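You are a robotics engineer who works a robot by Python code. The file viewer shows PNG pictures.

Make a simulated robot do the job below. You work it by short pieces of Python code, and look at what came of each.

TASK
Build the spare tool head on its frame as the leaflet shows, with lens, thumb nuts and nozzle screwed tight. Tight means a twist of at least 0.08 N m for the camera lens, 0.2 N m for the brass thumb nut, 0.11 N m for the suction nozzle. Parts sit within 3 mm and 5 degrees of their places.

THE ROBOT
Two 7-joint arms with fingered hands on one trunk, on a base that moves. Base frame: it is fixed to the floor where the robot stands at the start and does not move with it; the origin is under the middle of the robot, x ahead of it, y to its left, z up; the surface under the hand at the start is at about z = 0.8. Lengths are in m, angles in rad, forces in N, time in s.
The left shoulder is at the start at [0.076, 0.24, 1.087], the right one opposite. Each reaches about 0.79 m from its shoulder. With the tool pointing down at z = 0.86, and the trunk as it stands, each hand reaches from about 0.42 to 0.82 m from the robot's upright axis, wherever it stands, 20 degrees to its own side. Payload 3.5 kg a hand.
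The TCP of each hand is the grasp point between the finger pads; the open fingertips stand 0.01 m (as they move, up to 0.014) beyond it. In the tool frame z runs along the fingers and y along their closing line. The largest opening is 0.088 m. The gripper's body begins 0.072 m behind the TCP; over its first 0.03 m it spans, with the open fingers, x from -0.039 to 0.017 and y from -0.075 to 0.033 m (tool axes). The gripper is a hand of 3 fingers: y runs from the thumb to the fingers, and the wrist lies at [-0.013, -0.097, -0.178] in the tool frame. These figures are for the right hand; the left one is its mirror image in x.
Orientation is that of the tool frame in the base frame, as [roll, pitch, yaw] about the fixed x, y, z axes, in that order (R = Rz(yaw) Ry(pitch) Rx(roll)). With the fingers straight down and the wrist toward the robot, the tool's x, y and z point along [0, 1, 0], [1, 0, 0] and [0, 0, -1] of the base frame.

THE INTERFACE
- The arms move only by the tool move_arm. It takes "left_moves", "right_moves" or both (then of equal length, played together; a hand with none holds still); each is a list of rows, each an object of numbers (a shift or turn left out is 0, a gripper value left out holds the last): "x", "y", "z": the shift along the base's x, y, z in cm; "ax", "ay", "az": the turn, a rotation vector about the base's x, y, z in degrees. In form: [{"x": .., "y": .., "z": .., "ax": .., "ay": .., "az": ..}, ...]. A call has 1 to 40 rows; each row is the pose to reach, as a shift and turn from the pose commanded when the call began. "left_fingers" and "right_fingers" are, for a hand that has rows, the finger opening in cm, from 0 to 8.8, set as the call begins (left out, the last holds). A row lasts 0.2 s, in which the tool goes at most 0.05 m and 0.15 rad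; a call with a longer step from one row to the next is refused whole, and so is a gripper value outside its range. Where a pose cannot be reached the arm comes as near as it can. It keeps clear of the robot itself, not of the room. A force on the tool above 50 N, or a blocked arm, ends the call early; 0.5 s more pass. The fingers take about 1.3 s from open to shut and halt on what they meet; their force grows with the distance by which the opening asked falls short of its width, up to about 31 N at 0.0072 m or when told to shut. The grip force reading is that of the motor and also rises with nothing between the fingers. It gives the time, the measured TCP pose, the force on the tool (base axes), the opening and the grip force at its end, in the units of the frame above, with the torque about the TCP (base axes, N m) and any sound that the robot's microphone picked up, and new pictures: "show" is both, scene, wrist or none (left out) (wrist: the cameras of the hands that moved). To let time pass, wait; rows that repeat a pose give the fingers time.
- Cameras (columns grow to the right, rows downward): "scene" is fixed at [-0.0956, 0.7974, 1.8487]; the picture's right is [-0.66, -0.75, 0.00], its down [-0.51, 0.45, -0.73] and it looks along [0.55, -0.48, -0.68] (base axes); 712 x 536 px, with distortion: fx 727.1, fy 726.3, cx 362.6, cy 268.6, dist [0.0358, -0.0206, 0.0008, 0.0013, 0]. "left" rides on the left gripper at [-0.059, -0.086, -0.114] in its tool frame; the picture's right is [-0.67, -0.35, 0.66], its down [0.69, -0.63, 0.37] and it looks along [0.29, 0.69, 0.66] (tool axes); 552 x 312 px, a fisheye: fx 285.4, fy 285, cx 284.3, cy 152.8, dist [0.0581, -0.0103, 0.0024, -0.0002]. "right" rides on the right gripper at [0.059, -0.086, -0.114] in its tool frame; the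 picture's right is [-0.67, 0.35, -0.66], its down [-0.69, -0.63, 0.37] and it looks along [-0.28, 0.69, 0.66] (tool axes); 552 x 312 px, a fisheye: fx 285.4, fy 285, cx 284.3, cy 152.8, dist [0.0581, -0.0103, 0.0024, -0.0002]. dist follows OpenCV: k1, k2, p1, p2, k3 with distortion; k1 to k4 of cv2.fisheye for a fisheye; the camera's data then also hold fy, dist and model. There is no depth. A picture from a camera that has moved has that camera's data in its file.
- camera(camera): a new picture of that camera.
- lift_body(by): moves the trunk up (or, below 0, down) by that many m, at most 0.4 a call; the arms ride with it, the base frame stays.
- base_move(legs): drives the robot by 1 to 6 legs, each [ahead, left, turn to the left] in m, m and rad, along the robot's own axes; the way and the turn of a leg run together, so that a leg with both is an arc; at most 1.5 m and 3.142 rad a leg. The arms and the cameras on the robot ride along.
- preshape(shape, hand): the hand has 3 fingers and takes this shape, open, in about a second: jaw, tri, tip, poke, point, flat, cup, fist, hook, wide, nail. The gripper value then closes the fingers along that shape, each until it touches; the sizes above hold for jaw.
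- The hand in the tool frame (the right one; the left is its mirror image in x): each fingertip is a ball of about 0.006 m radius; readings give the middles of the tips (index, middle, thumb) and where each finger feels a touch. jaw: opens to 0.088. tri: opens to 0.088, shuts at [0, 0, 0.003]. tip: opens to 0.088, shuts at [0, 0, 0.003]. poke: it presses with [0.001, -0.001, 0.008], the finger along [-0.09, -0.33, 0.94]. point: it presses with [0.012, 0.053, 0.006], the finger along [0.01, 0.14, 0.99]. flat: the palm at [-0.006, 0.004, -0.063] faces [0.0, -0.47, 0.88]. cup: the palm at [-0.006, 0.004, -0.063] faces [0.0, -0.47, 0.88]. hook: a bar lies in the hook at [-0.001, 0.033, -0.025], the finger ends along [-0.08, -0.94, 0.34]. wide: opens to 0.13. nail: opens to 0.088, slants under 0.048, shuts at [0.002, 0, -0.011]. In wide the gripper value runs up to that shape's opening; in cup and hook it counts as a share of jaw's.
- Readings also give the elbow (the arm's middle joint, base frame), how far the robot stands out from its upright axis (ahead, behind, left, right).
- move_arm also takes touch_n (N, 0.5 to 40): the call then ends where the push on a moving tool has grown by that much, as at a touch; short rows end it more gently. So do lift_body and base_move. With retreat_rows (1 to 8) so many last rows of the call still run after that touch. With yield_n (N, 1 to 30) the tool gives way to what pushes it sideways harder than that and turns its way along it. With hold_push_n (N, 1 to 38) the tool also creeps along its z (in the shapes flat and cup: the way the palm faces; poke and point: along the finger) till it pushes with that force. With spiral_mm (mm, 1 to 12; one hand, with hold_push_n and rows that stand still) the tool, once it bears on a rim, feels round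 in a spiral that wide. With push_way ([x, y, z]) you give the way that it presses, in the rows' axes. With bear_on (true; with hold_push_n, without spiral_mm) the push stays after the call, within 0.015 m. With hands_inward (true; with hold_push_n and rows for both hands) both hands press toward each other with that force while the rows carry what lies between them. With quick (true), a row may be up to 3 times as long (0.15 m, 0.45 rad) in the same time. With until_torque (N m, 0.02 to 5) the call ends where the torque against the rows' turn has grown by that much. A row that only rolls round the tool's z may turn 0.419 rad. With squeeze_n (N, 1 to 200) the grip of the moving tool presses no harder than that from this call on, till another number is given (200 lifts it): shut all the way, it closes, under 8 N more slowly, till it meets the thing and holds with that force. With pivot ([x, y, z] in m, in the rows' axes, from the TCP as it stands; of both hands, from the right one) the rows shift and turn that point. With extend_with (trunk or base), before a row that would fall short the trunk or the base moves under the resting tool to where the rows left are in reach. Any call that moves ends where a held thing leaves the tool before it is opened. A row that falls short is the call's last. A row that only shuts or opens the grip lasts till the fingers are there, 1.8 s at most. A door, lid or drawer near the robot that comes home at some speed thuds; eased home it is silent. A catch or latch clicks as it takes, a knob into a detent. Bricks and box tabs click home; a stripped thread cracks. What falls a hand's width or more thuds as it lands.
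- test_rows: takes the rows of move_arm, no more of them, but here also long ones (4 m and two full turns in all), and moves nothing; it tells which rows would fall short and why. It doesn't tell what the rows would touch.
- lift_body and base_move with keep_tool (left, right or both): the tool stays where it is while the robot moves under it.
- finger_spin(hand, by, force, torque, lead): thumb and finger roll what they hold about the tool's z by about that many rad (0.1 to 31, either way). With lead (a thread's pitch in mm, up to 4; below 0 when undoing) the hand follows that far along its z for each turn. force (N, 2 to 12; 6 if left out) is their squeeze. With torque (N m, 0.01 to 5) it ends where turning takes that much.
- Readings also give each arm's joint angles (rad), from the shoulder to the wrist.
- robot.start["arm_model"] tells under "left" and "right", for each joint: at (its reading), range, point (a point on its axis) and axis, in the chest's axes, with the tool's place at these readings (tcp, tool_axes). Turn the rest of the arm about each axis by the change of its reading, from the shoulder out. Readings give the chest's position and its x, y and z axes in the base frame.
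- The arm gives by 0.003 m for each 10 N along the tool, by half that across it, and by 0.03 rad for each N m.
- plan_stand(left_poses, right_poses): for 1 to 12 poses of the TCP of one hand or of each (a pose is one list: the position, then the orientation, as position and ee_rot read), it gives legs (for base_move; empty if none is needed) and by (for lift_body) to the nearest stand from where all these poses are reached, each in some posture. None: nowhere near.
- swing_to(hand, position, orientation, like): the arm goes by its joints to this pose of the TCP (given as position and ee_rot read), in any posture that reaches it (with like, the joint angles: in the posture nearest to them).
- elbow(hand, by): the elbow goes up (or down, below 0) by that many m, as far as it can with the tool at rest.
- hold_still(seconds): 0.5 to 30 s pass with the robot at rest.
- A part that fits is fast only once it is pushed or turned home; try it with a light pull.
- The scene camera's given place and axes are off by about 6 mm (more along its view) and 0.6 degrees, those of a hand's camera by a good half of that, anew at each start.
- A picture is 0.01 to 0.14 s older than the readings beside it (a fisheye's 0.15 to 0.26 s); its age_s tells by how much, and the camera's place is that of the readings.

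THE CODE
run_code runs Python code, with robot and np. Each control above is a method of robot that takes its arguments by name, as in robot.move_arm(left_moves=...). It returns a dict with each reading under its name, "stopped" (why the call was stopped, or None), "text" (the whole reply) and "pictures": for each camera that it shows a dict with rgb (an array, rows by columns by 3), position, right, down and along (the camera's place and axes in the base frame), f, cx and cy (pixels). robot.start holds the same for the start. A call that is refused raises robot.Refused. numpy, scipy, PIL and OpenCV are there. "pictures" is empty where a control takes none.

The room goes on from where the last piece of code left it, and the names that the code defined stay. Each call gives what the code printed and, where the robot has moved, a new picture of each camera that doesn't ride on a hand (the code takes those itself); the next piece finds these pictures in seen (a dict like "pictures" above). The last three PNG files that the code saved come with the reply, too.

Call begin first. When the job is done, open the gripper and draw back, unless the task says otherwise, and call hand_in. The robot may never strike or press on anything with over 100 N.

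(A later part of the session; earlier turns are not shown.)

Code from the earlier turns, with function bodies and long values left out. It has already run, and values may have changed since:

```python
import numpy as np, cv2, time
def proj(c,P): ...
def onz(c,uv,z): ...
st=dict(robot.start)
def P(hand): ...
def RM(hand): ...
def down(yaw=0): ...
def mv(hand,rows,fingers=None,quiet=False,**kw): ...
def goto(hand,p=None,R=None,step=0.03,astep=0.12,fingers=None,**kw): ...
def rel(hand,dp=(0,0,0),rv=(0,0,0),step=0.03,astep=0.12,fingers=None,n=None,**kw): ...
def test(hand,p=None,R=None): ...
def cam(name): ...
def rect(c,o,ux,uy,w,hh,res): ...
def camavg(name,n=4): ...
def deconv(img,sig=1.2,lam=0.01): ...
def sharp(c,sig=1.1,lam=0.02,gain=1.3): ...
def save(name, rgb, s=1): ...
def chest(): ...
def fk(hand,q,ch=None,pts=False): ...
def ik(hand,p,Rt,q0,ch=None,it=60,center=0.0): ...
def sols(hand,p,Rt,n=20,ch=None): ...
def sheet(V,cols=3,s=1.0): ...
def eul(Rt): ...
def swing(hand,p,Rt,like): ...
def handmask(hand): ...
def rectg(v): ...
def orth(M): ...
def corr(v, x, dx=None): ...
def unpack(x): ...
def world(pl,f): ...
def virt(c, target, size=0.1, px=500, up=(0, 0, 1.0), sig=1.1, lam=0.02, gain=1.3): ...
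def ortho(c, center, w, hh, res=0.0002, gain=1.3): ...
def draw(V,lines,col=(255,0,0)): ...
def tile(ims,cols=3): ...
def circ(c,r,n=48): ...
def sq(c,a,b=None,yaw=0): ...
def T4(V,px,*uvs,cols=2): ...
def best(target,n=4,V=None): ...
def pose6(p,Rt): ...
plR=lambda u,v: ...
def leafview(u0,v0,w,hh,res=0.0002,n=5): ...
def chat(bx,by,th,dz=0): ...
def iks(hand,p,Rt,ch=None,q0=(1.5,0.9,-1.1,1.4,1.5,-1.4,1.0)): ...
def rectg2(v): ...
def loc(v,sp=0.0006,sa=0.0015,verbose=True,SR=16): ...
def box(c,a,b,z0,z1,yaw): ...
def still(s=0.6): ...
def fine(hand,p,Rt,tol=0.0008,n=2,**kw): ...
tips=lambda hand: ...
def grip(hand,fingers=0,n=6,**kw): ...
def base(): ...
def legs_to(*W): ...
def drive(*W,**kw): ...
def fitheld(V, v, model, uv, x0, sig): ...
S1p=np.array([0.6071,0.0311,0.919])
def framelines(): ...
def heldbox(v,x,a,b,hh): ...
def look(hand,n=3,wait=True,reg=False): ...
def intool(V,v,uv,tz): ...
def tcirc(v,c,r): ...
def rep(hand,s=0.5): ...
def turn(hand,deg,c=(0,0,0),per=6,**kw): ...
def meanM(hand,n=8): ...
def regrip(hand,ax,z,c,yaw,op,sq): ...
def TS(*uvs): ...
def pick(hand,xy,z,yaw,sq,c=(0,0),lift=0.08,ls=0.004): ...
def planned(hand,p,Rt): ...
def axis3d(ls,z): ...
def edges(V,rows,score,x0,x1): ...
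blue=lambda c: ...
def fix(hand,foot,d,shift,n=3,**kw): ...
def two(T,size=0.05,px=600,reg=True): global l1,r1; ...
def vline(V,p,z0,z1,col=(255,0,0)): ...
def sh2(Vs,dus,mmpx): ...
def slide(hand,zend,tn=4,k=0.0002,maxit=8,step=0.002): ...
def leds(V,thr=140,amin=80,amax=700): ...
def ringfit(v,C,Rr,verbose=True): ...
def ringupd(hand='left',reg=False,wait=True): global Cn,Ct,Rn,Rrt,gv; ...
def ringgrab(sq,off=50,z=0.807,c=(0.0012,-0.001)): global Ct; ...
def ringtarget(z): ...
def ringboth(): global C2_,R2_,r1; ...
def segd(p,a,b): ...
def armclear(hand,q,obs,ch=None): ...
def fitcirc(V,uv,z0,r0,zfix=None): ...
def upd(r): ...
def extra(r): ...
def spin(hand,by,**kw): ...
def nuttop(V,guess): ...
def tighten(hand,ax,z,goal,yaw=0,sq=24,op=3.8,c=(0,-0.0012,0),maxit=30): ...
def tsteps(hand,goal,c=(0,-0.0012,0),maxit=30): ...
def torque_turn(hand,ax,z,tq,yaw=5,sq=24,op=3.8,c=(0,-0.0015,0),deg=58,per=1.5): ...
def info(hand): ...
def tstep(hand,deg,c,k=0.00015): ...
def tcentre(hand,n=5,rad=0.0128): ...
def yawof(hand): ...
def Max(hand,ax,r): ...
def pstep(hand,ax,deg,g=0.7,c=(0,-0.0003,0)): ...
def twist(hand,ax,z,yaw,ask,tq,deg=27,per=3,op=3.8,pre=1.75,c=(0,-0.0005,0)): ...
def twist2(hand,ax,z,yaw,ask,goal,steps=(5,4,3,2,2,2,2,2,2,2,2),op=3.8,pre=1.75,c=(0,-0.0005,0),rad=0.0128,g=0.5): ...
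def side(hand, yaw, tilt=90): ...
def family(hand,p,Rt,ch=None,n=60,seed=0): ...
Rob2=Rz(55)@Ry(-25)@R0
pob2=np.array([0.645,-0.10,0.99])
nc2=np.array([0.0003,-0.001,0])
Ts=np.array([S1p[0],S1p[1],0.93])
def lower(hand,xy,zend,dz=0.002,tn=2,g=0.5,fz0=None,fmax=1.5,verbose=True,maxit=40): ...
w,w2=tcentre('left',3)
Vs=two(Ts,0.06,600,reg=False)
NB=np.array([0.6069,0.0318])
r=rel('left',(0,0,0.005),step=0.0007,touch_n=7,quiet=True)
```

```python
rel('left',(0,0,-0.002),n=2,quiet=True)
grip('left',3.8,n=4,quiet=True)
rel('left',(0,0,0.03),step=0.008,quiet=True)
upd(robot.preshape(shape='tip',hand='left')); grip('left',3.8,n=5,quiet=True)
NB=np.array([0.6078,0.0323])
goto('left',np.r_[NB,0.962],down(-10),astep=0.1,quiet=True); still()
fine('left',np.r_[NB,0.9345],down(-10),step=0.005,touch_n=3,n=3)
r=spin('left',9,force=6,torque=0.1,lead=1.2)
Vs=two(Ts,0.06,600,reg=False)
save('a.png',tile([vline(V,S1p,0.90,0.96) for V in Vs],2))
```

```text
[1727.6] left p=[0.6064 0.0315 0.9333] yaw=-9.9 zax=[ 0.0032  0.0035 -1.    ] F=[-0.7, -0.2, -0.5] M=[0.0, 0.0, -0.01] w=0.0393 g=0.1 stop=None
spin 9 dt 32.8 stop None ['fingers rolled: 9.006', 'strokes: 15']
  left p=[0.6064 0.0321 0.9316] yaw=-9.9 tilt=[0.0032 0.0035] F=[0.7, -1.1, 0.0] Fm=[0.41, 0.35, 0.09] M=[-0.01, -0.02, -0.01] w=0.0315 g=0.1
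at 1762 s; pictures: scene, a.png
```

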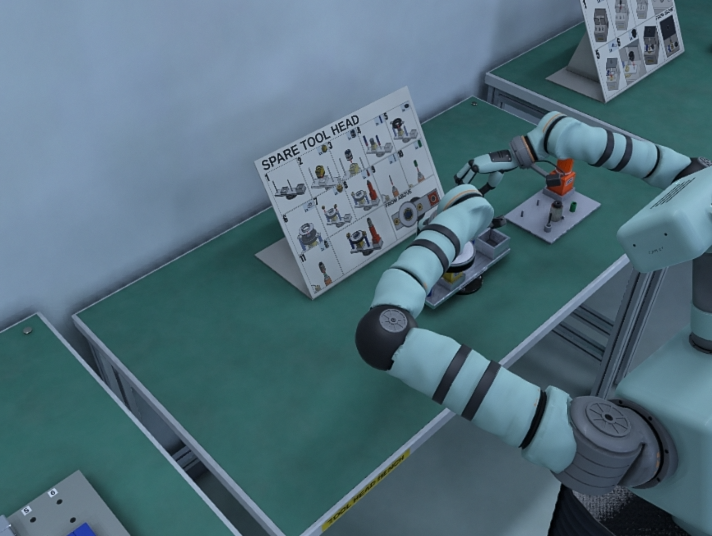

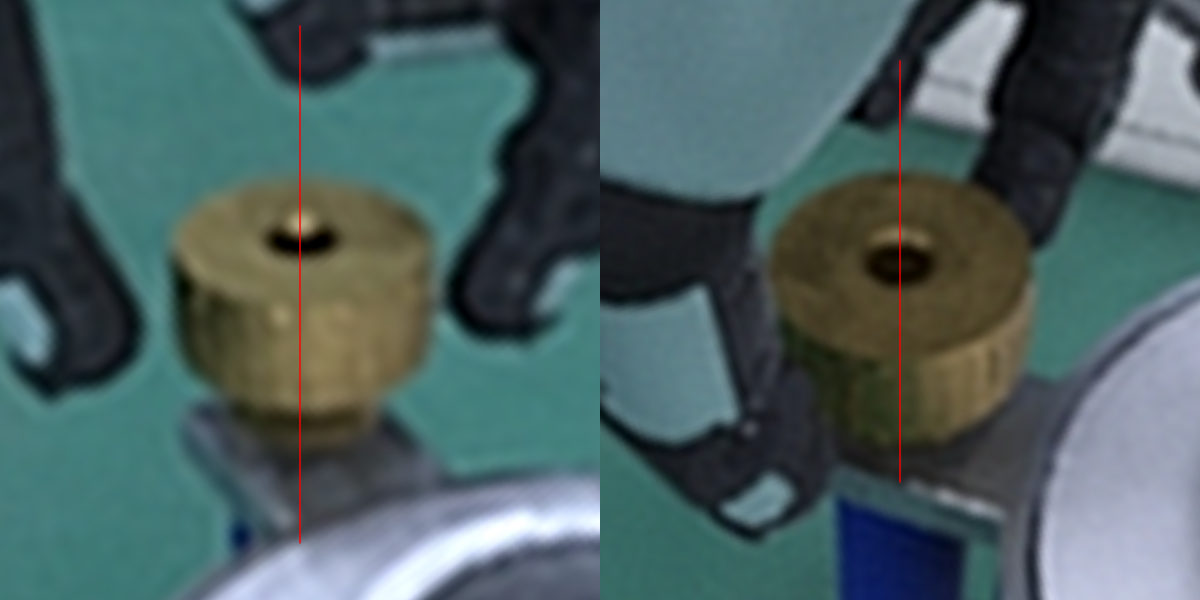

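```python
for k in range(3):
    z=max(P('left')[2],0.9295)
    if np.linalg.norm(P('left')[:2]-NB)>0.0012 or P('left')[2]<0.928: fine('left',np.r_[NB,z],down(-10),n=2)
    r=spin('left',9,force=6,torque=0.1,lead=1.2)
    if r['stopped']: break
Vs=two(Ts,0.06,600,reg=False)
save('a.png',tile([vline(V,S1p,0.90,0.96) for V in Vs],2))
```

```text
[1764.5] left p=[0.6079 0.0315 0.9304] yaw=-10.0 zax=[-0.0009  0.0042 -1.    ] F=[0.1, 0.4, -0.3] M=[0.01, -0.01, 0.03] w=0.0315 g=0.1 stop=None
spin 9 dt 34.5 stop None ['fingers rolled: 8.988', 'strokes: 16']
  left p=[0.6086 0.0325 0.9295] yaw=-10.0 tilt=[-0.0009  0.0042] F=[-0.6, 0.1, 0.2] Fm=[-0.12, 0.19, 0.23] M=[-0.02, -0.01, -0.01] w=0.031 g=0.1
spin 9 dt 49.1 stop the twist at the wrist rose to the torque asked for ['fingers rolled: 8.919', 'strokes: 18', 'stopped: the twist at the wrist rose to the torque asked for']
  left p=[0.6058 0.031  0.9291] yaw=-9.5 tilt=[-0.0026 -0.0057] F=[-0.8, 0.0, 0.3] Fm=[0.08, -0.22, 0.14] M=[-0.01, -0.01, -0.01] w=0.0427 g=0.1
at 1850 s; pictures: scene, a.png
```

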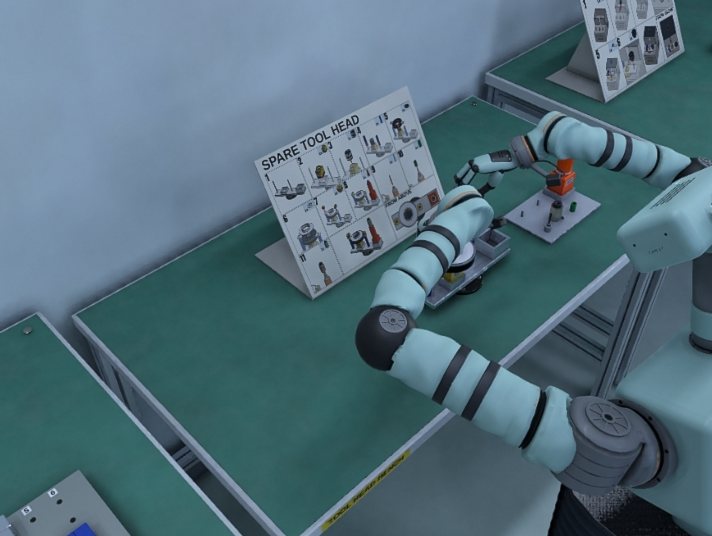

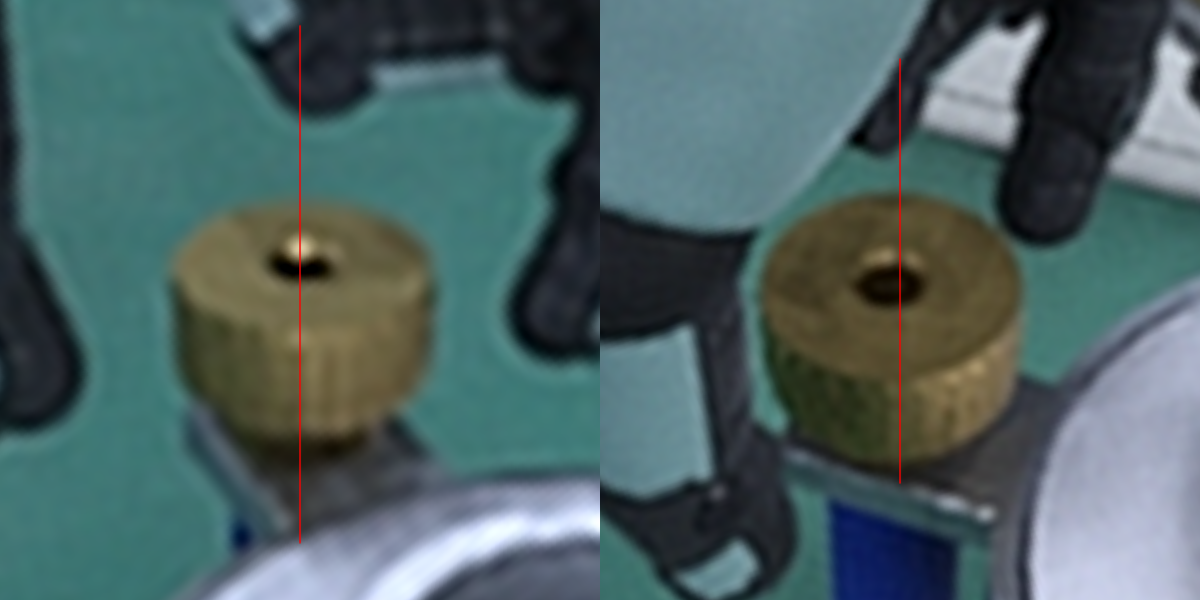

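```python
print('top z',nuttop(Vs[0],np.r_[S1p[:2],0.933]),nuttop(Vs[1],np.r_[S1p[:2],0.933]))
rel('left',(0,0,0.03),step=0.008,quiet=True,touch_n=5)
upd(robot.preshape(shape='tri',hand='left')); grip('left',3.8,n=5,squeeze_n=200,quiet=True)
NB=np.array([0.6078,0.0322])
goto('left',np.r_[NB,0.958],down(0),quiet=True); still()
fine('left',np.r_[NB[0]+0.0005,NB[1],0.928],down(0),step=0.005,touch_n=4,n=3)
grip('left',1.75,n=6,quiet=True); w,w2=tcentre('left',4)
```

```text
top z 0.9336030158730596 0.9318516381370999
[1860.8] left p=[0.6085 0.0313 0.9275] yaw=-0.2 zax=[-0.0006  0.002  -1.    ] F=[-1.1, 0.1, 0.1] M=[0.02, -0.01, 0.02] w=0.0388 g=0.1 stop=None
  touch [[-5.2, 10.8, 2.9], [6.0, 11.8, 2.8], [-0.2, -12.8, 2.6]] c [ 1.4 -0.2] world [0.6083 0.0326] | tips c [ 2.1 -0.8 16.9] [0.6077 0.0333] F [0.34, -0.27, 0.5] g 10.2
at 1865 s; pictures: scene
```

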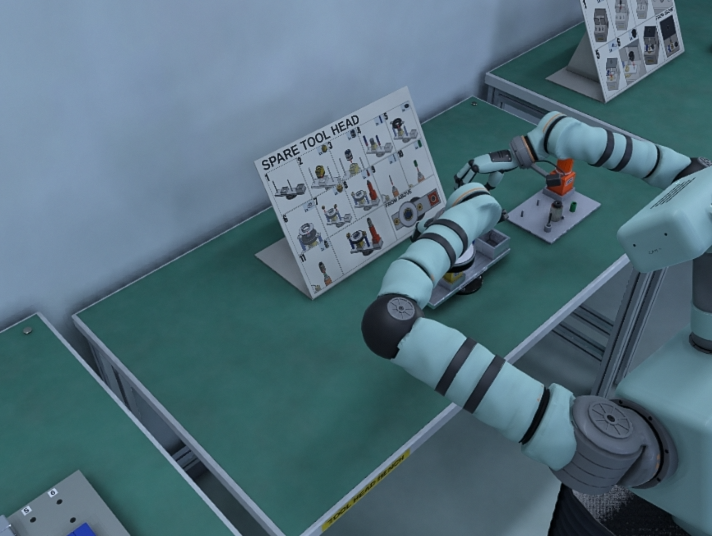

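```python
NB=np.array([0.6080,0.0328])
def findaxis(c,ax,ztop):
    V=virt(c,np.r_[ax,ztop],0.03,200); im=V['rgb']; g=im.sum(2); Y,X=np.mgrid[:200,:200]
    m=(np.hypot(X-99.5,Y-99.5)<45); w=np.clip(np.percentile(g[m],15)-g,0,None)*m
    uv=np.array([(w*X).sum(),(w*Y).sum()])/w.sum(); return onz(V,uv,ztop)[:2]
def unwrap(c,ax,z0,z1,a0,a1,r=0.0129,n=700,m=40):
    A_=np.radians(np.linspace(a0,a1,n)); Z=np.linspace(z1,z0,m)
    W=np.stack([ax[0]+r*np.cos(A_)[None]+0*Z[:,None],ax[1]+r*np.sin(A_)[None]+0*Z[:,None],Z[:,None]+0*A_[None]],-1)
    uv=proj(c,W).astype(np.float32); return cv2.remap(sharp(c,1.1,0.02,1.3)['rgb'].astype(np.float32),uv[...,0],uv[...,1],cv2.INTER_CUBIC)
grip('left',1.45,n=4,quiet=True)
cams=[];logs=[]
for i in range(12):
    if i: r=mv('left',[dict(az=-1.5),dict(az=-3.0)],quiet=True,pivot=[float(x) for x in np.r_[NB-P('left')[:2],0]]); m0=Max('left',NB,r)
    else: m0=0
    r=still(0.5); c=look('left',n=2,wait=False); cams.append(c); m1=Max('left',NB,r)
    off=RM('left').T@(np.r_[NB,P('left')[2]]-P('left'))
    print(f"{yawof('left'):.1f} M {m0:.3f} {m1:.3f} g {r['left_grasp_force']} F {r['left_mean force']} off {(off[:2]*1000).round(1)} th {np.round(np.array(r['left_fingertips'][2])*1000,1)}")
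    if abs(off[0])>0.004: break
grip('left',3.8,n=5,quiet=True)
cams.append(look('left'))
S=[]
for c in cams:
    a=findaxis(c,NB,0.9325); u=unwrap(c,a,0.923,0.931,140,280); g=u.sum(2); g=g-cv2.GaussianBlur(g,(0,0),25); S.append(np.clip(128+g*2.5,0,255))
save('a.png',np.vstack(S),1.5)
```

```text
-0.1 M 0.000 0.009 g 10.9 F [0.68, -2.07, 0.41] off [ 1.5 -0.5] th [ -1.  -17.1   2.2]
-2.7 M 0.108 0.058 g 14.6 F [-0.64, -1.26, 1.42] off [ 1.8 -0.6] th [ -0.9 -16.    2.4]
-6.1 M 0.097 0.018 g 14.3 F [-0.96, -0.53, 1.05] off [ 2.  -0.1] th [  0.  -15.9   2.4]
-8.9 M 0.082 0.103 g 16.8 F [0.37, -1.65, -0.09] off [1.7 1.2] th [ -0.7 -15.7   2. ]
-12.1 M 0.125 0.100 g 13.9 F [1.34, -1.17, -0.1] off [2.3 1.3] th [  0.1 -16.3   1.5]
-15.1 M 0.119 0.064 g 14.1 F [-0.18, -1.11, -0.4] off [3.2 1. ] th [  0.1 -16.3   1.5]
-17.9 M 0.112 0.022 g 15.0 F [0.37, -2.01, -0.17] off [1.8 0.8] th [ -1.3 -16.4   2.7]
-20.8 M 0.087 0.147 g 12.1 F [-1.95, -0.82, 0.1] off [1.9 0.1] th [ -1.8 -15.3   3.2]
-23.9 M 0.115 0.103 g 12.9 F [-0.01, -2.95, -2.03] off [1.8 0.6] th [ -0.4 -16.1   2.4]
-26.9 M 0.106 0.135 g 12.0 F [0.05, -2.71, -0.39] off [1.4 1.6] th [ -0.4 -16.    1.9]
-30.0 M 0.146 0.137 g 15.6 F [-0.24, -2.95, -1.14] off [1.8 1.9] th [ -0.2 -16.    1.1]
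-33.1 M 0.149 0.112 g 15.9 F [-1.72, -4.48, 0.01] off [1.6 1.8] th [ -0.2 -16.    1.1]
at 1886 s; pictures: scene, a.png
```

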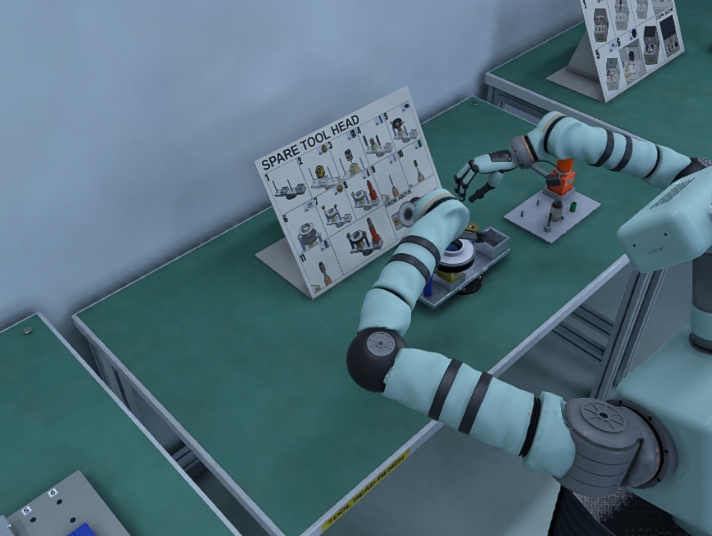

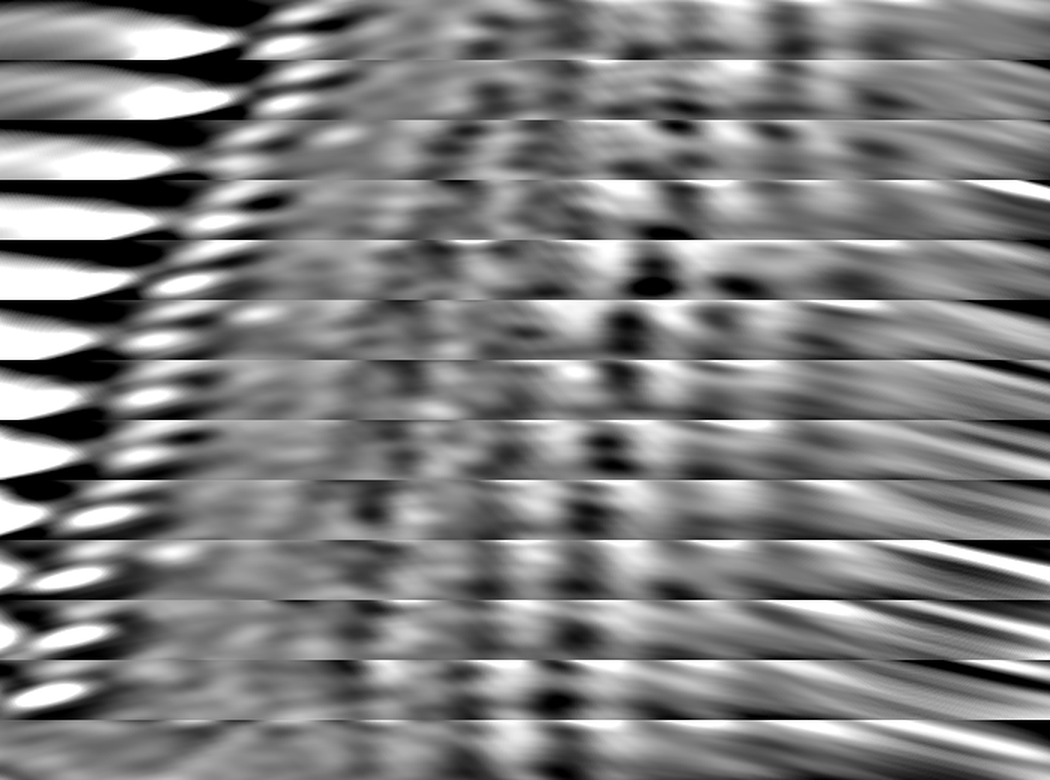

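```python
def twist3(hand,ax,z,yaw,ask,tq,deg=45,per=3,op=3.8,c=(0,-0.0005,0)):
    ax=np.array(ax[:2]); Rt=down(yaw); p=np.r_[ax,z]-Rt@np.array(c)
    fine(hand,p,Rt,step=0.005,touch_n=4,n=3)
    r=grip(hand,ask,n=7,quiet=True,squeeze_n=200); print('  grip',r[hand+'_grasp_force'],r[hand+'_moment'],r[hand+'_ft_force'],P(hand))
    y0=yawof(hand); n=int(round(deg/per))
    r=mv(hand,[dict(az=-per*(i+1)) for i in range(n)],quiet=True,pivot=[float(x) for x in np.r_[ax-P(hand)[:2],0]],until_torque=tq)
    off=RM(hand).T@(np.r_[ax,P(hand)[2]]-P(hand))
    print('  turned',round(y0-yawof(hand),1),'Maxis',round(Max(hand,ax,r),3),'g',r[hand+'_grasp_force'],'F',r[hand+'_ft_force'],'off',(off[:2]*1000).round(1),'tips',(np.array(r[hand+'_fingertips'])*1000).round(1).tolist(),r['stopped'])
    if r[hand+'_fingertips'][2][1]<-0.004:
        r2=grip(hand,op,n=5,quiet=True); print('  released',r2[hand+'_ft_force'])
    else: print('  THUMB SLIPPED')
    return r
NB=np.array([0.6078,0.0326])
r=twist3('left',NB,0.928,0,1.45,0.25)
```

```text
[1891.2] left p=[0.609  0.0327 0.929 ] yaw=-0.2 zax=[-0.0016  0.001  -1.    ] F=[-0.3, 0.6, -0.1] M=[-0.03, 0.01, -0.02] w=0.0378 g=0.0 stop=None
  grip 16.4 [-0.01, 0.01, 0.01] [-1.1, 0.0, -0.2] [0.6087 0.0328 0.9292]
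  turned 44.4 Maxis 0.175 g 18.3 F [-0.2, 3.6, 0.5] off [-0.8 -1. ] tips [[-7.8, 14.4, 3.6], [8.2, 13.2, 1.8], [0.0, -17.2, 2.0]] None
  released [0.4, 0.1, 0.3]
at 1902 s; pictures: scene
```

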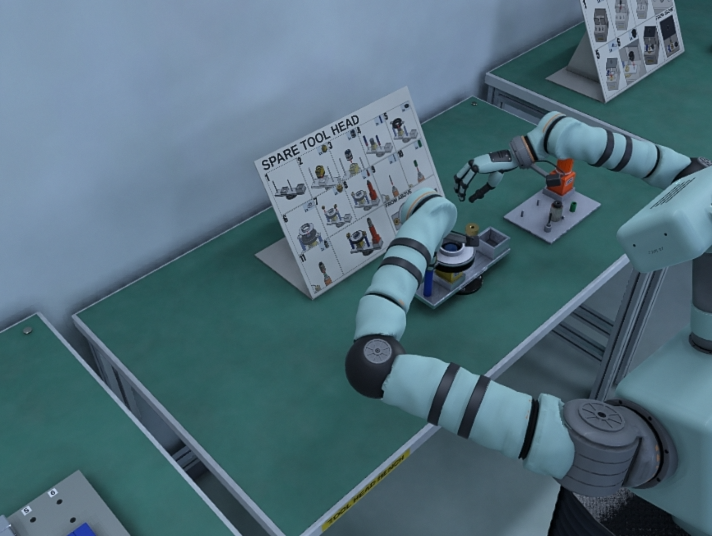

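```python
r=twist3('left',NB,0.928,0,1.45,0.25,deg=39)
```

```text
[1907.9] left p=[0.6099 0.033  0.9274] yaw=0.1 zax=[ 0.0076  0.     -1.    ] F=[-0.3, -0.3, 0.9] M=[-0.02, 0.01, 0.0] w=0.0374 g=0.0 stop=None
  grip 15.4 [-0.01, 0.0, -0.03] [-2.4, -0.2, 0.3] [0.6094 0.0328 0.9278]
  turned 38.5 Maxis 0.196 g 17.2 F [-2.9, 1.7, 0.2] off [ 0.9 -1.2] tips [[-7.5, 12.8, 2.8], [6.7, 12.6, 2.1], [-0.6, -18.3, 1.7]] None
  released [-0.5, 0.2, 0.1]
at 1918 s; pictures: scene
```

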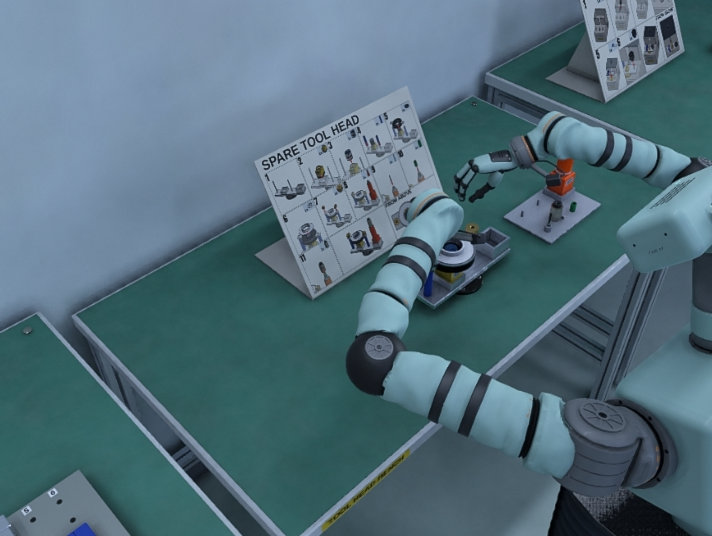

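```python
r=twist3('left',NB,0.928,0,1.2,0.25,deg=33)
```

```text
[1921.6] left p=[0.6085 0.0322 0.928 ] yaw=0.1 zax=[ 0.0016  0.001  -1.    ] F=[-0.2, -0.2, -0.6] M=[0.01, -0.05, 0.02] w=0.0389 g=0.0 stop=None
  grip 24.3 [0.05, -0.01, 0.01] [-3.2, 1.5, -0.1] [0.6084 0.0348 0.9284]
  turned 32.8 Maxis -0.058 g 2.0 F [15.0, -0.8, 5.5] off [-5.8 -5.2] tips [[-7.3, 12.2, 4.5], [7.2, 10.9, 4.6], [7.4, 5.9, -4.7]] None
  THUMB SLIPPED
at 1928 s; pictures: scene
```

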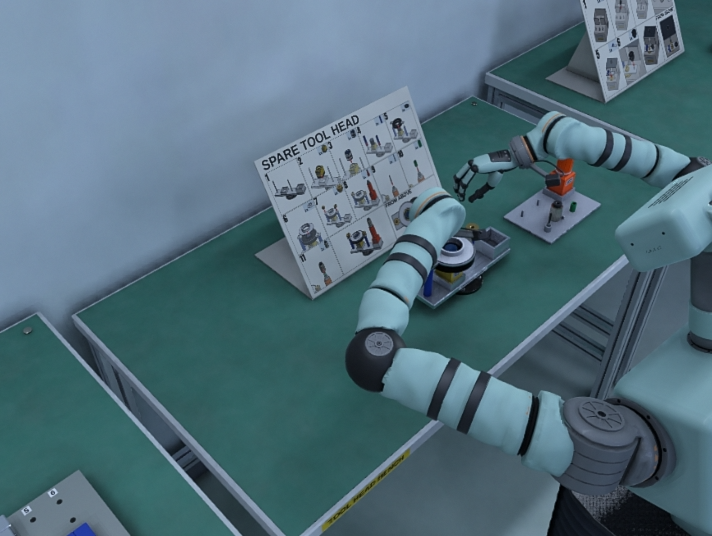

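```python
r=rel('left',(0.002,0,0.014),step=0.002,quiet=True); info('left')
r=rel('left',(0,0,0.025),step=0.005,quiet=True); 
grip('left',3.8,n=5,quiet=True); info('left')
Vs=two(Ts,0.07,600,reg=False)
save('a.png',tile([vline(V,S1p,0.90,0.96) for V in Vs],2))
```

```text
yaw=-32.9 p=[0.6118 0.0351 0.9418] Fm=[1.81, 2.69, 1.29] M=[0.03, 0.01, -0.03] w=0.0074 g=0.1
     tips=[[-7.9, 10.7, 4.4], [7.2, 10.9, 4.6], [2.6, -12.4, 1.0]] touch=[[-6.4, 9.4, 8.8], [3.4, 9.7, 9.9], [1.6, -13.8, 9.7]]
 yaw=-33.0 p=[0.6096 0.0317 0.9477] Fm=[0.25, 0.19, 0.22] M=[0.01, 0.01, -0.02] w=0.0375 g=0.1
     tips=[[-7.7, 25.2, 2.2], [7.0, 25.6, 2.8], [-0.4, -26.0, 1.5]] touch=None
at 1935 s; pictures: scene, a.png
```

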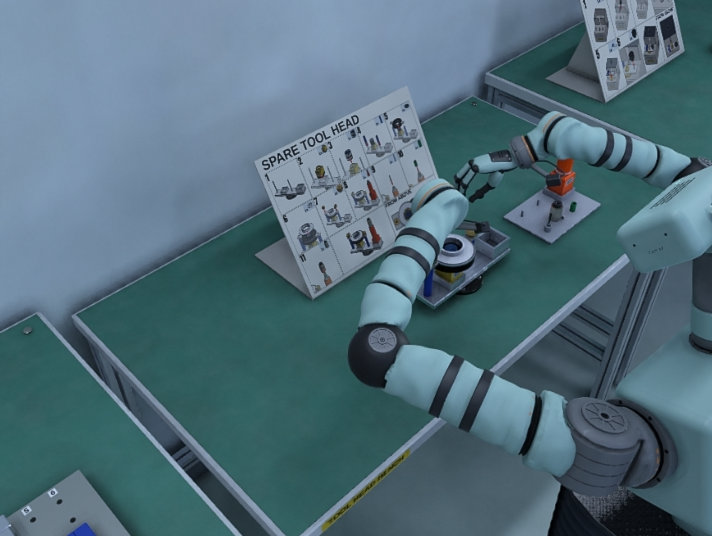

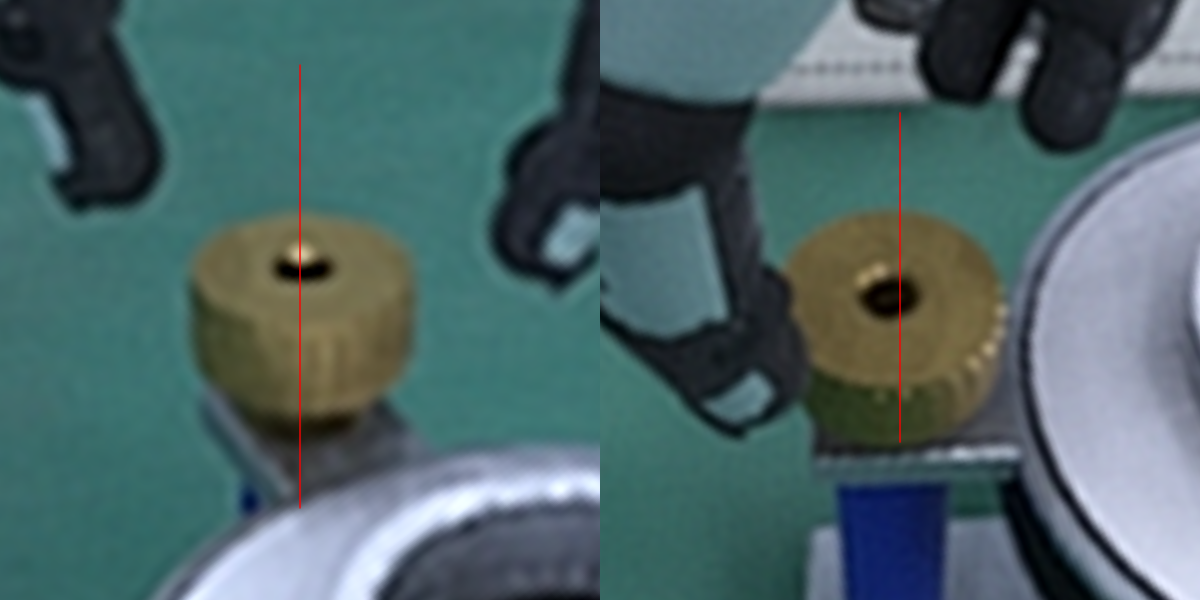

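```python
def offs(hand,ax): return (RM(hand).T@(np.r_[ax[:2],P(hand)[2]]-P(hand)))[:2]
def twist4(hand,ax,z,yaw,ask,tq,segs=(15,12,12),per=3,op=3.8,c=(0.002,-0.0005,0),win=(0.0008,0.0035),sg=1):
    ax=np.array(ax[:2]); Rt=down(yaw); p=np.r_[ax,z]-Rt@np.array(c)
    for k in range(4):
        fine(hand,p,Rt,step=0.005,touch_n=4,n=3)
        r=grip(hand,ask,n=7,quiet=True,squeeze_n=200); o=offs(hand,ax); print('  grip',r[hand+'_grasp_force'],r[hand+'_moment'],r[hand+'_ft_force'],(o*1000).round(1))
        if win[0]<sg*o[0]<win[1] and abs(o[1])<0.0025: break
        grip(hand,op,n=5,quiet=True)
    else: return None
    y0=yawof(hand); m=r[hand+'_moment'][2]; ms=[]
    for dg in segs:
        n=int(round(dg/per)); o=offs(hand,ax); e=RM(hand)@np.r_[np.clip((o[0]-c[0])*0.4,-0.0005,0.0005),0,0]
        r=mv(hand,[dict(az=-per*(i+1),x=float(e[0]*100*(i+1)/n),y=float(e[1]*100*(i+1)/n)) for i in range(n)],quiet=True,pivot=[float(x) for x in np.r_[ax-P(hand)[:2],0]],until_torque=float(max(0.06,tq-max(m,0))))
        o=offs(hand,ax); m=Max(hand,ax,r); ms.append(m)
        print('  turned',round(y0-yawof(hand),1),'Maxis',round(m,3),'g',r[hand+'_grasp_force'],'F',r[hand+'_ft_force'],'off',(o*1000).round(1),'th',(np.array(r[hand+'_fingertips'][2])*1000).round(1),r['stopped'])
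        if m>tq-0.03 or not(-0.0003<sg*o[0]<0.0045): break
    if r[hand+'_fingertips'][2][1]<-0.004:
        if m>0.2 and r[hand+'_fingertips'][2][1]<-0.013: print('  hold',[round(Max(hand,ax,still(0.5)),3) for i in range(2)])
        r2=grip(hand,op,n=5,quiet=True); print('  released',r2[hand+'_ft_force'])
    else: print('  THUMB SLIPPED')
    return ms
goto('left',np.r_[NB,0.955],down(0),quiet=True)
ms=twist4('left',NB,0.928,0,1.2,0.29)
```

```text
[1941.5] left p=[0.6099 0.0307 0.9279] yaw=0.0 zax=[ 0.0006  0.001  -1.    ] F=[0.8, 0.6, 0.7] M=[-0.01, -0.02, -0.01] w=0.0378 g=0.0 stop=None
  grip 22.0 [0.0, 0.01, -0.01] [-5.6, -1.1, 0.7] [ 3.3 -0.2]
  turned 14.7 Maxis 0.088 g 23.9 F [-4.0, 1.2, -0.9] off [ 2.9 -0.6] th [ -3.3 -15.7   1.6] None
  turned 27.0 Maxis 0.152 g 22.2 F [-4.9, -6.0, -0.8] off [ 5.4 -1.2] th [ -3.4 -14.3   1.7] None
  released [0.8, 0.2, -0.2]
at 1949 s; pictures: scene
```

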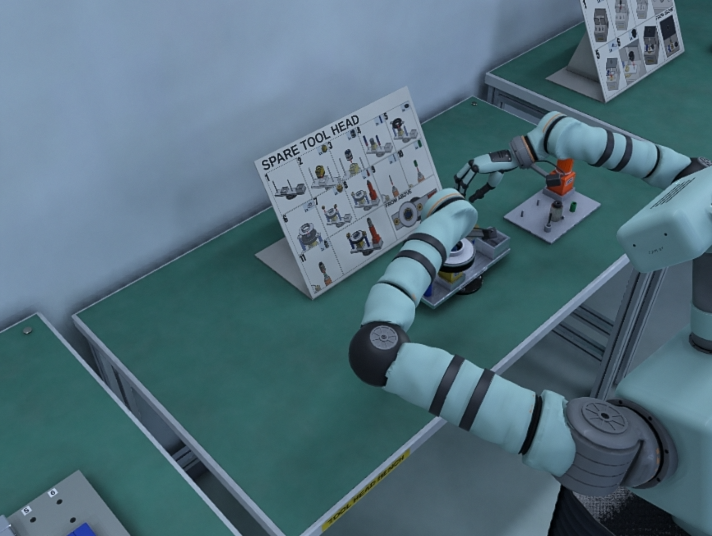

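```python
rel('left',(0,0,0.05),step=0.008,quiet=True,touch_n=5)
cp,cR=chest(); print(cp)
pL=np.r_[NB,0.927]
def fam2(hand,p,Rt,ch):
    fam=family(hand,p,Rt,ch,n=30); last=0
    for e,q in fam:
        if e[2]-last>0.04: print('   ',e.round(2),q.round(2)); last=e[2]
for (bx,by,th,dz) in ((0,0,0,0.1),(0,-0.08,0,0.1),(0,-0.05,-15,0.1),(0,-0.08,0,0.15)):
  for yaw in (-74,-100):
    print(bx,by,th,dz,'yaw',yaw); fam2('left',pL,side('left',yaw,80),chat(bx,by,th,dz))
```

```text
[ 0.0683 -0.0222  1.0177]
0 0 0 0.1 yaw -74
    [0.21 0.19 0.82] [ 0.56 -0.03  0.09  1.9   1.   -1.04  1.1 ]
    [0.25 0.34 0.86] [ 0.64  0.55 -0.36  1.91  0.67 -0.59  1.74]
    [0.28 0.39 0.92] [ 0.77  0.8  -0.63  1.92  0.26 -0.48  2.35]
0 0 0 0.1 yaw -100
    [0.27 0.25 0.85] [ 0.76  0.22  0.1   1.58  1.7  -1.3   0.84]
    [0.29 0.34 0.89] [ 0.79  0.58 -0.29  1.58  1.91 -0.83  0.72]
    [0.3  0.38 0.93] [ 0.88  0.78 -0.55  1.59  2.14 -0.58  0.54]
    [0.32 0.4  0.97] [ 1.    0.92 -0.79  1.6   2.5  -0.4   0.23]
0 -0.08 0 0.1 yaw -74
    [0.21 0.12 0.82] [ 0.59 -0.03  0.36  1.91  1.26 -1.28  0.98]
    [0.21 0.29 0.87] [ 0.53  0.63 -0.17  1.9   1.12 -0.59  1.35]
    [0.23 0.34 0.92] [ 0.61  0.9  -0.42  1.91  0.76 -0.33  1.8 ]
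0 -0.08 0 0.1 yaw -100
    [0.27 0.23 0.86] [ 0.72  0.4   0.15  1.53  1.94 -1.36  0.78]
    [0.27 0.31 0.92] [ 0.74  0.78 -0.28  1.53  2.25 -0.89  0.53]
    [0.28 0.34 0.96] [ 0.82  0.95 -0.52  1.54  2.54 -0.7   0.29]
0 -0.05 -15 0.1 yaw -74
    [0.22 0.13 0.81] [ 0.41  0.03  0.55  2.09  1.29 -1.26  1.05]
    [0.22 0.28 0.85] [ 0.23  0.55  0.19  2.08  1.12 -0.69  1.34]
    [0.23 0.33 0.89] [ 0.2   0.79  0.04  2.08  0.88 -0.46  1.64]
    [0.26 0.37 0.95] [ 0.21  1.06 -0.14  2.08  0.22 -0.3   2.4 ]
0 -0.05 -15 0.1 yaw -100
    [0.28 0.19 0.83] [ 0.54  0.29  0.57  1.75  1.89 -1.6   0.93]
    [0.27 0.3  0.88] [ 0.38  0.73  0.18  1.74  2.09 -0.98  0.69]
    [0.28 0.34 0.93] [ 0.36  0.95 -0.01  1.74  2.3  -0.73  0.48]
0 -0.08 0 0.15 yaw -74
    [0.19 0.13 0.87] [ 0.52 -0.01  0.33  1.79  1.32 -1.14  0.79]
    [0.2  0.29 0.91] [ 0.49  0.62 -0.24  1.79  1.22 -0.43  1.11]
    [0.23 0.33 0.96] [ 0.57  0.84 -0.47  1.8   0.81 -0.2   1.59]
0 -0.08 0 0.15 yaw -100
    [0.26 0.21 0.9 ] [ 0.7   0.31  0.2   1.42  1.94 -1.4   0.63]
    [0.27 0.3  0.95] [ 0.71  0.71 -0.3   1.42  2.32 -0.91  0.35]
at 1952 s; pictures: scene
```

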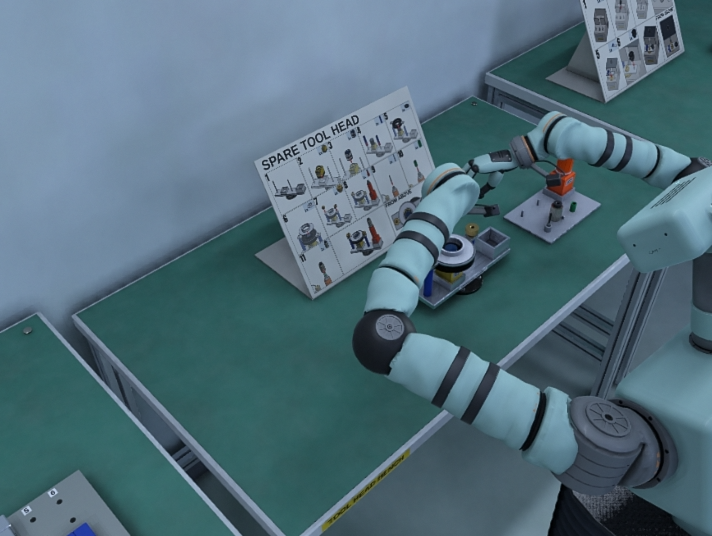

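```python
goto('left',(0.60,0.10,0.99),down(0),quiet=True)
r=upd(robot.lift_body(by=0.08)); print(r['stopped'],P('left'),P('right'),st['chest position'])
upd(robot.preshape(shape='tip',hand='left')); grip('left',4.0,n=4,quiet=True)
goto('left',(0.60,0.11,1.0),side('left',-88,40),astep=0.1,quiet=True); still()
print(st['left_joint angles'],st['left_elbow'],P('left'))
```

```text
None [0.6023 0.1006 1.0684] [ 0.6462 -0.0984  1.0656] [0.0312, -0.0202, 1.1078]
[1.368, 1.232, -1.028, 1.827, 1.529, -0.848, 1.527] [0.2951, 0.4384, 1.1158] [0.5996 0.1119 0.9988]
at 1960 s; pictures: scene
```

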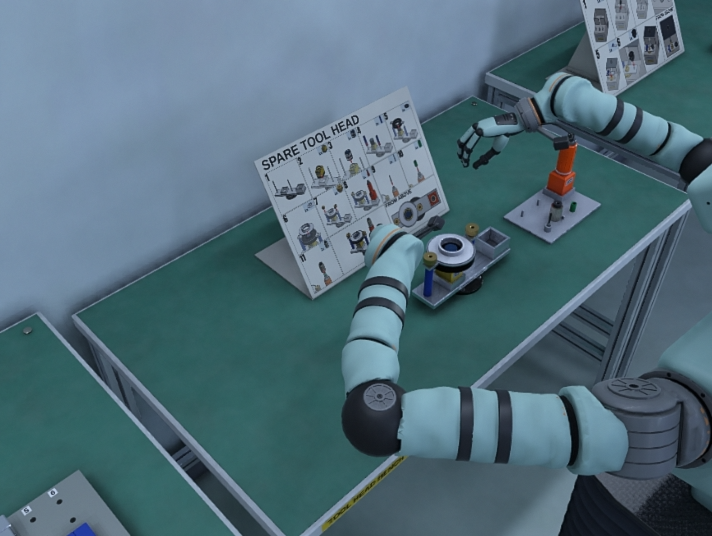

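```python
r=upd(robot.elbow(hand='left',by=-0.13)); print(st['left_joint angles'],st['left_elbow'],extra(r))
goto('left',(0.604,0.09,0.96),side('left',-88,75),astep=0.08,quiet=True,touch_n=10); still()
print(st['left_joint angles'],st['left_elbow'],P('left'),RM('left').round(2))
goto('right',pob2,Rob2,quiet=True,touch_n=10); print(st['right_joint angles'],P('right'))
```

```text
[0.976, 0.834, -0.333, 1.806, 1.477, -1.44, 1.482] [0.3024, 0.3913, 0.9875] []
[0.679, 0.559, -0.134, 1.682, 1.571, -0.951, 1.077] [0.2495, 0.3501, 0.8887] [0.6064 0.0879 0.9622] [[-0.01  1.    0.03]
 [ 0.26  0.03 -0.96]
 [-0.97 -0.   -0.26]]
[1.241, 0.826, -0.679, 1.466, 1.773, -0.962, -0.033] [ 0.647  -0.1011  0.9935]
at 1968 s; pictures: scene
```

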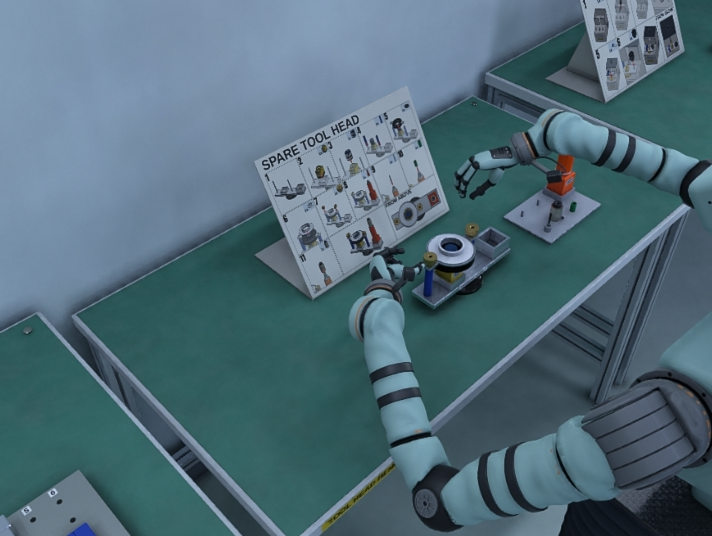

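```python
Rs=side('left',-77,75); pn2=np.r_[NB,0.9268]-Rs@np.array([0,0,0.002])
back=np.r_[Rs[:2,2]/np.linalg.norm(Rs[:2,2]),0]
goto('left',pn2-0.035*back+[0,0,0.003],Rs,step=0.01,astep=0.06,touch_n=5,quiet=True)
fine('left',pn2-0.02*back,Rs,step=0.005,touch_n=3)
print(np.round(tips('left'),4),st['left_joint angles'],st['left_elbow'])
Tn2=np.r_[NB,0.927]
Vs=two(Tn2+[0,0.008,0],0.09,600,reg=False)
save('a.png',tile([draw(V,[circ(Tn2,0.013)]) for V in Vs],2))
```

```text
[1974.4] left p=[0.6041 0.0549 0.9253] yaw=12.7 zax=[ 0.2121 -0.9431 -0.2559] F=[-0.1, -0.1, -0.2] M=[0.0, 0.03, 0.0] w=0.0381 g=0.0 stop=None
[[0.6296 0.0576 0.9252]
 [0.5921 0.0943 0.9279]
 [0.5788 0.0464 0.925 ]] [0.581, 0.377, -0.166, 1.78, 1.07, -0.853, 1.311] [0.2213, 0.3064, 0.8499]
at 1975 s; pictures: scene, a.png
```

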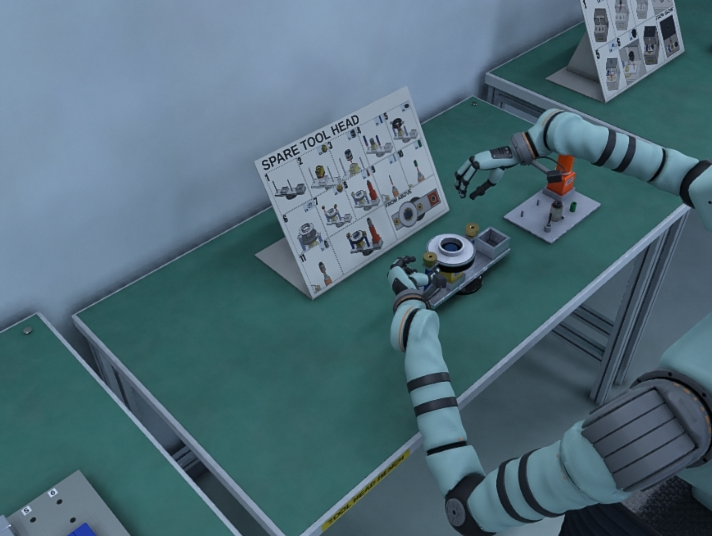

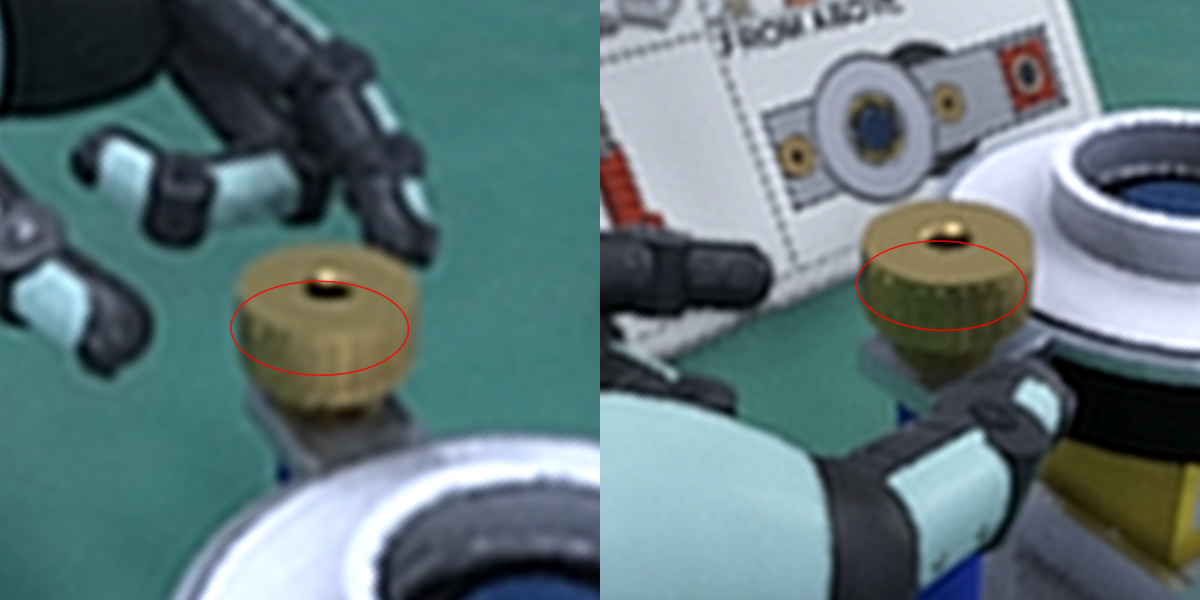

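```python
fine('left',pn2+[0,0,0.0005],Rs,step=0.003,touch_n=3,n=3)
print(np.round(tips('left'),4))
grip('left',1.9,n=7,quiet=True,squeeze_n=200)
def sinfo(hand,ax,n=1):
    Ts_=[];Ms=[]
    for i in range(n):
        r=still(0.5); t=r.get(hand+'_touch') or [None]*3; Ts_.append([x if x is not None else [np.nan]*3 for x in t]); Ms.append(Max(hand,ax,r))
    with np.errstate(all='ignore'):
        import warnings; warnings.simplefilter('ignore'); Tm=np.nanmean(np.array(Ts_,float),0)
    Rr=RM(hand); W=P(hand)+Tm@Rr.T; o=Rr.T@(np.r_[ax,P(hand)[2]]-P(hand))
    print(f"  head={np.degrees(np.arctan2(Rr[1,2],Rr[0,2])):.1f} p={P(hand)} off={(o*1000).round(1)} Max={np.round(Ms,3)} F={r[hand+'_mean force']} g={r[hand+'_grasp_force']} w={r[hand+'_gripper_width']}")
    print('     tips',(np.array(r[hand+'_fingertips'])[[0,2]]*1000).round(1).tolist(),'touch',(Tm[[0,2]]*1000).round(1).tolist(),'mid',(W[0]+W[2])/2, 'middle' if not np.isnan(Tm[1,0]) else '')
    return np.mean(Ms)
sinfo('left',NB,3)
Vs=two(Tn2+[0,0.008,0],0.09,600,reg=False)
save('a.png',tile(Vs,2))
```

```text
[1977.3] left p=[0.6075 0.0344 0.9286] yaw=13.1 zax=[ 0.2193 -0.9412 -0.2569] F=[-0.7, -0.1, -0.2] M=[0.01, 0.02, -0.02] w=0.0381 g=0.1 stop=None
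[[0.633  0.0373 0.9286]
 [0.5953 0.0737 0.9312]
 [0.5823 0.0258 0.9282]]
  head=-77.0 p=[0.6072 0.0328 0.9355] off=[-0.1  0.5  0.3] Max=[ 0.002 -0.029 -0.068] F=[-0.97, -3.29, 14.84] g=2.3 w=0.0181
     tips [[-1.6, 12.3, 3.1], [1.1, -16.0, 1.9]] touch [[1.2, 11.6, 4.1], [0.8, -11.3, 2.0]] mid [0.6079 0.0302 0.9338]
at 1982 s; pictures: scene, a.png
```

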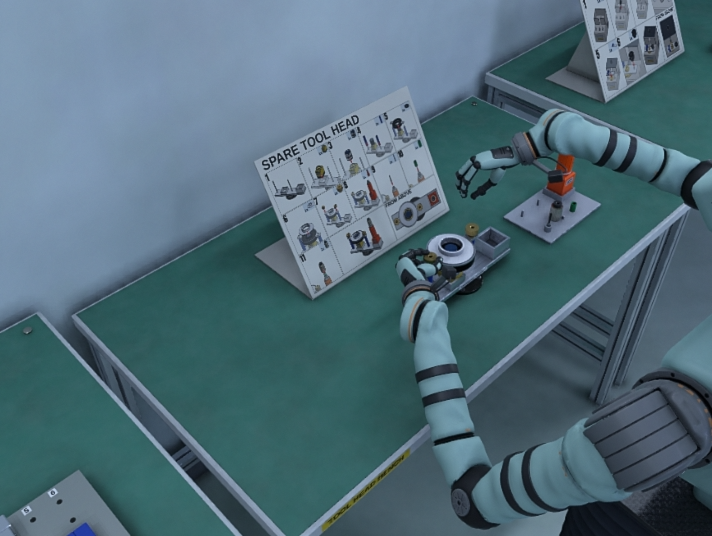

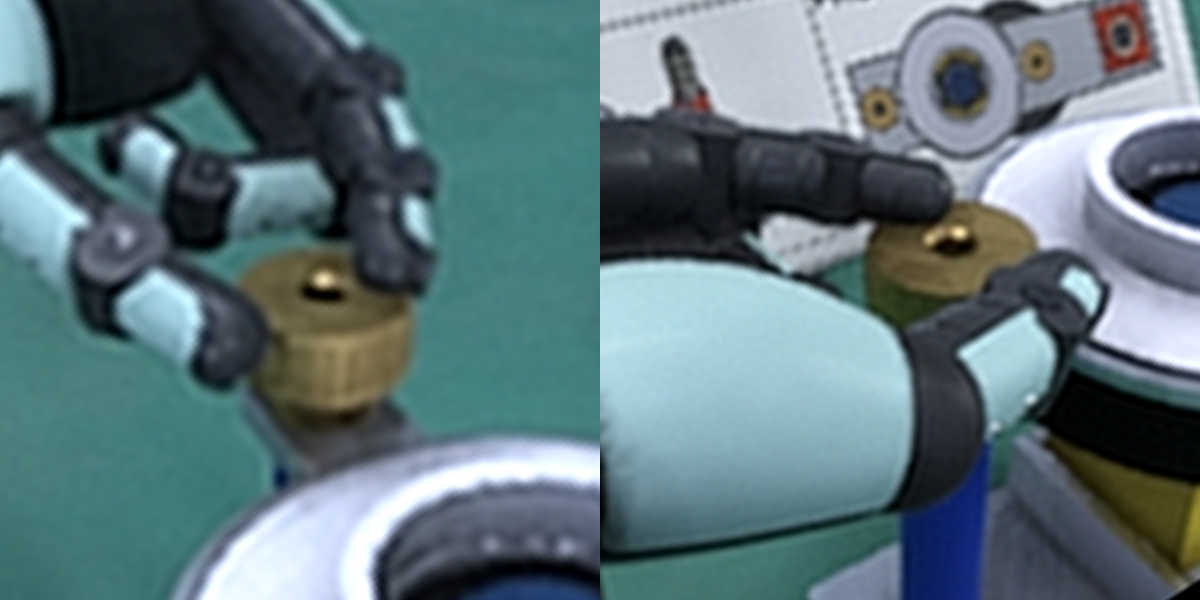

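```python
grip('left',3.4,n=5,quiet=True); still()
Rs=side('left',-77,83); pn2=np.r_[NB,0.9250]-Rs@np.array([0,0,0.002])
fine('left',pn2,Rs,step=0.003,astep=0.04,touch_n=3,n=3)
print(np.round(tips('left'),4),st['left_joint angles'],st['left_elbow'])
Vs=two(Tn2,0.07,600,reg=False)
tp=tips('left')
save('a.png',tile([draw(draw(V,[circ(np.r_[NB,0.933],0.013),circ(np.r_[NB,0.921],0.013)]),[tp[0],tp[2]],(0,255,0)) for V in Vs],2))
```

```text
[1989.7] left p=[0.6076 0.0349 0.9247] yaw=12.9 zax=[ 0.2224 -0.9676 -0.1195] F=[0.3, 0.4, -0.1] M=[0.02, -0.01, 0.01] w=0.0341 g=0.1 stop=None
[[0.6305 0.0374 0.9243]
 [0.5954 0.0737 0.922 ]
 [0.5855 0.0269 0.924 ]] [0.567, 0.318, -0.192, 1.716, 1.096, -0.667, 1.197] [0.2174, 0.285, 0.8462]
at 1990 s; pictures: scene, a.png
```

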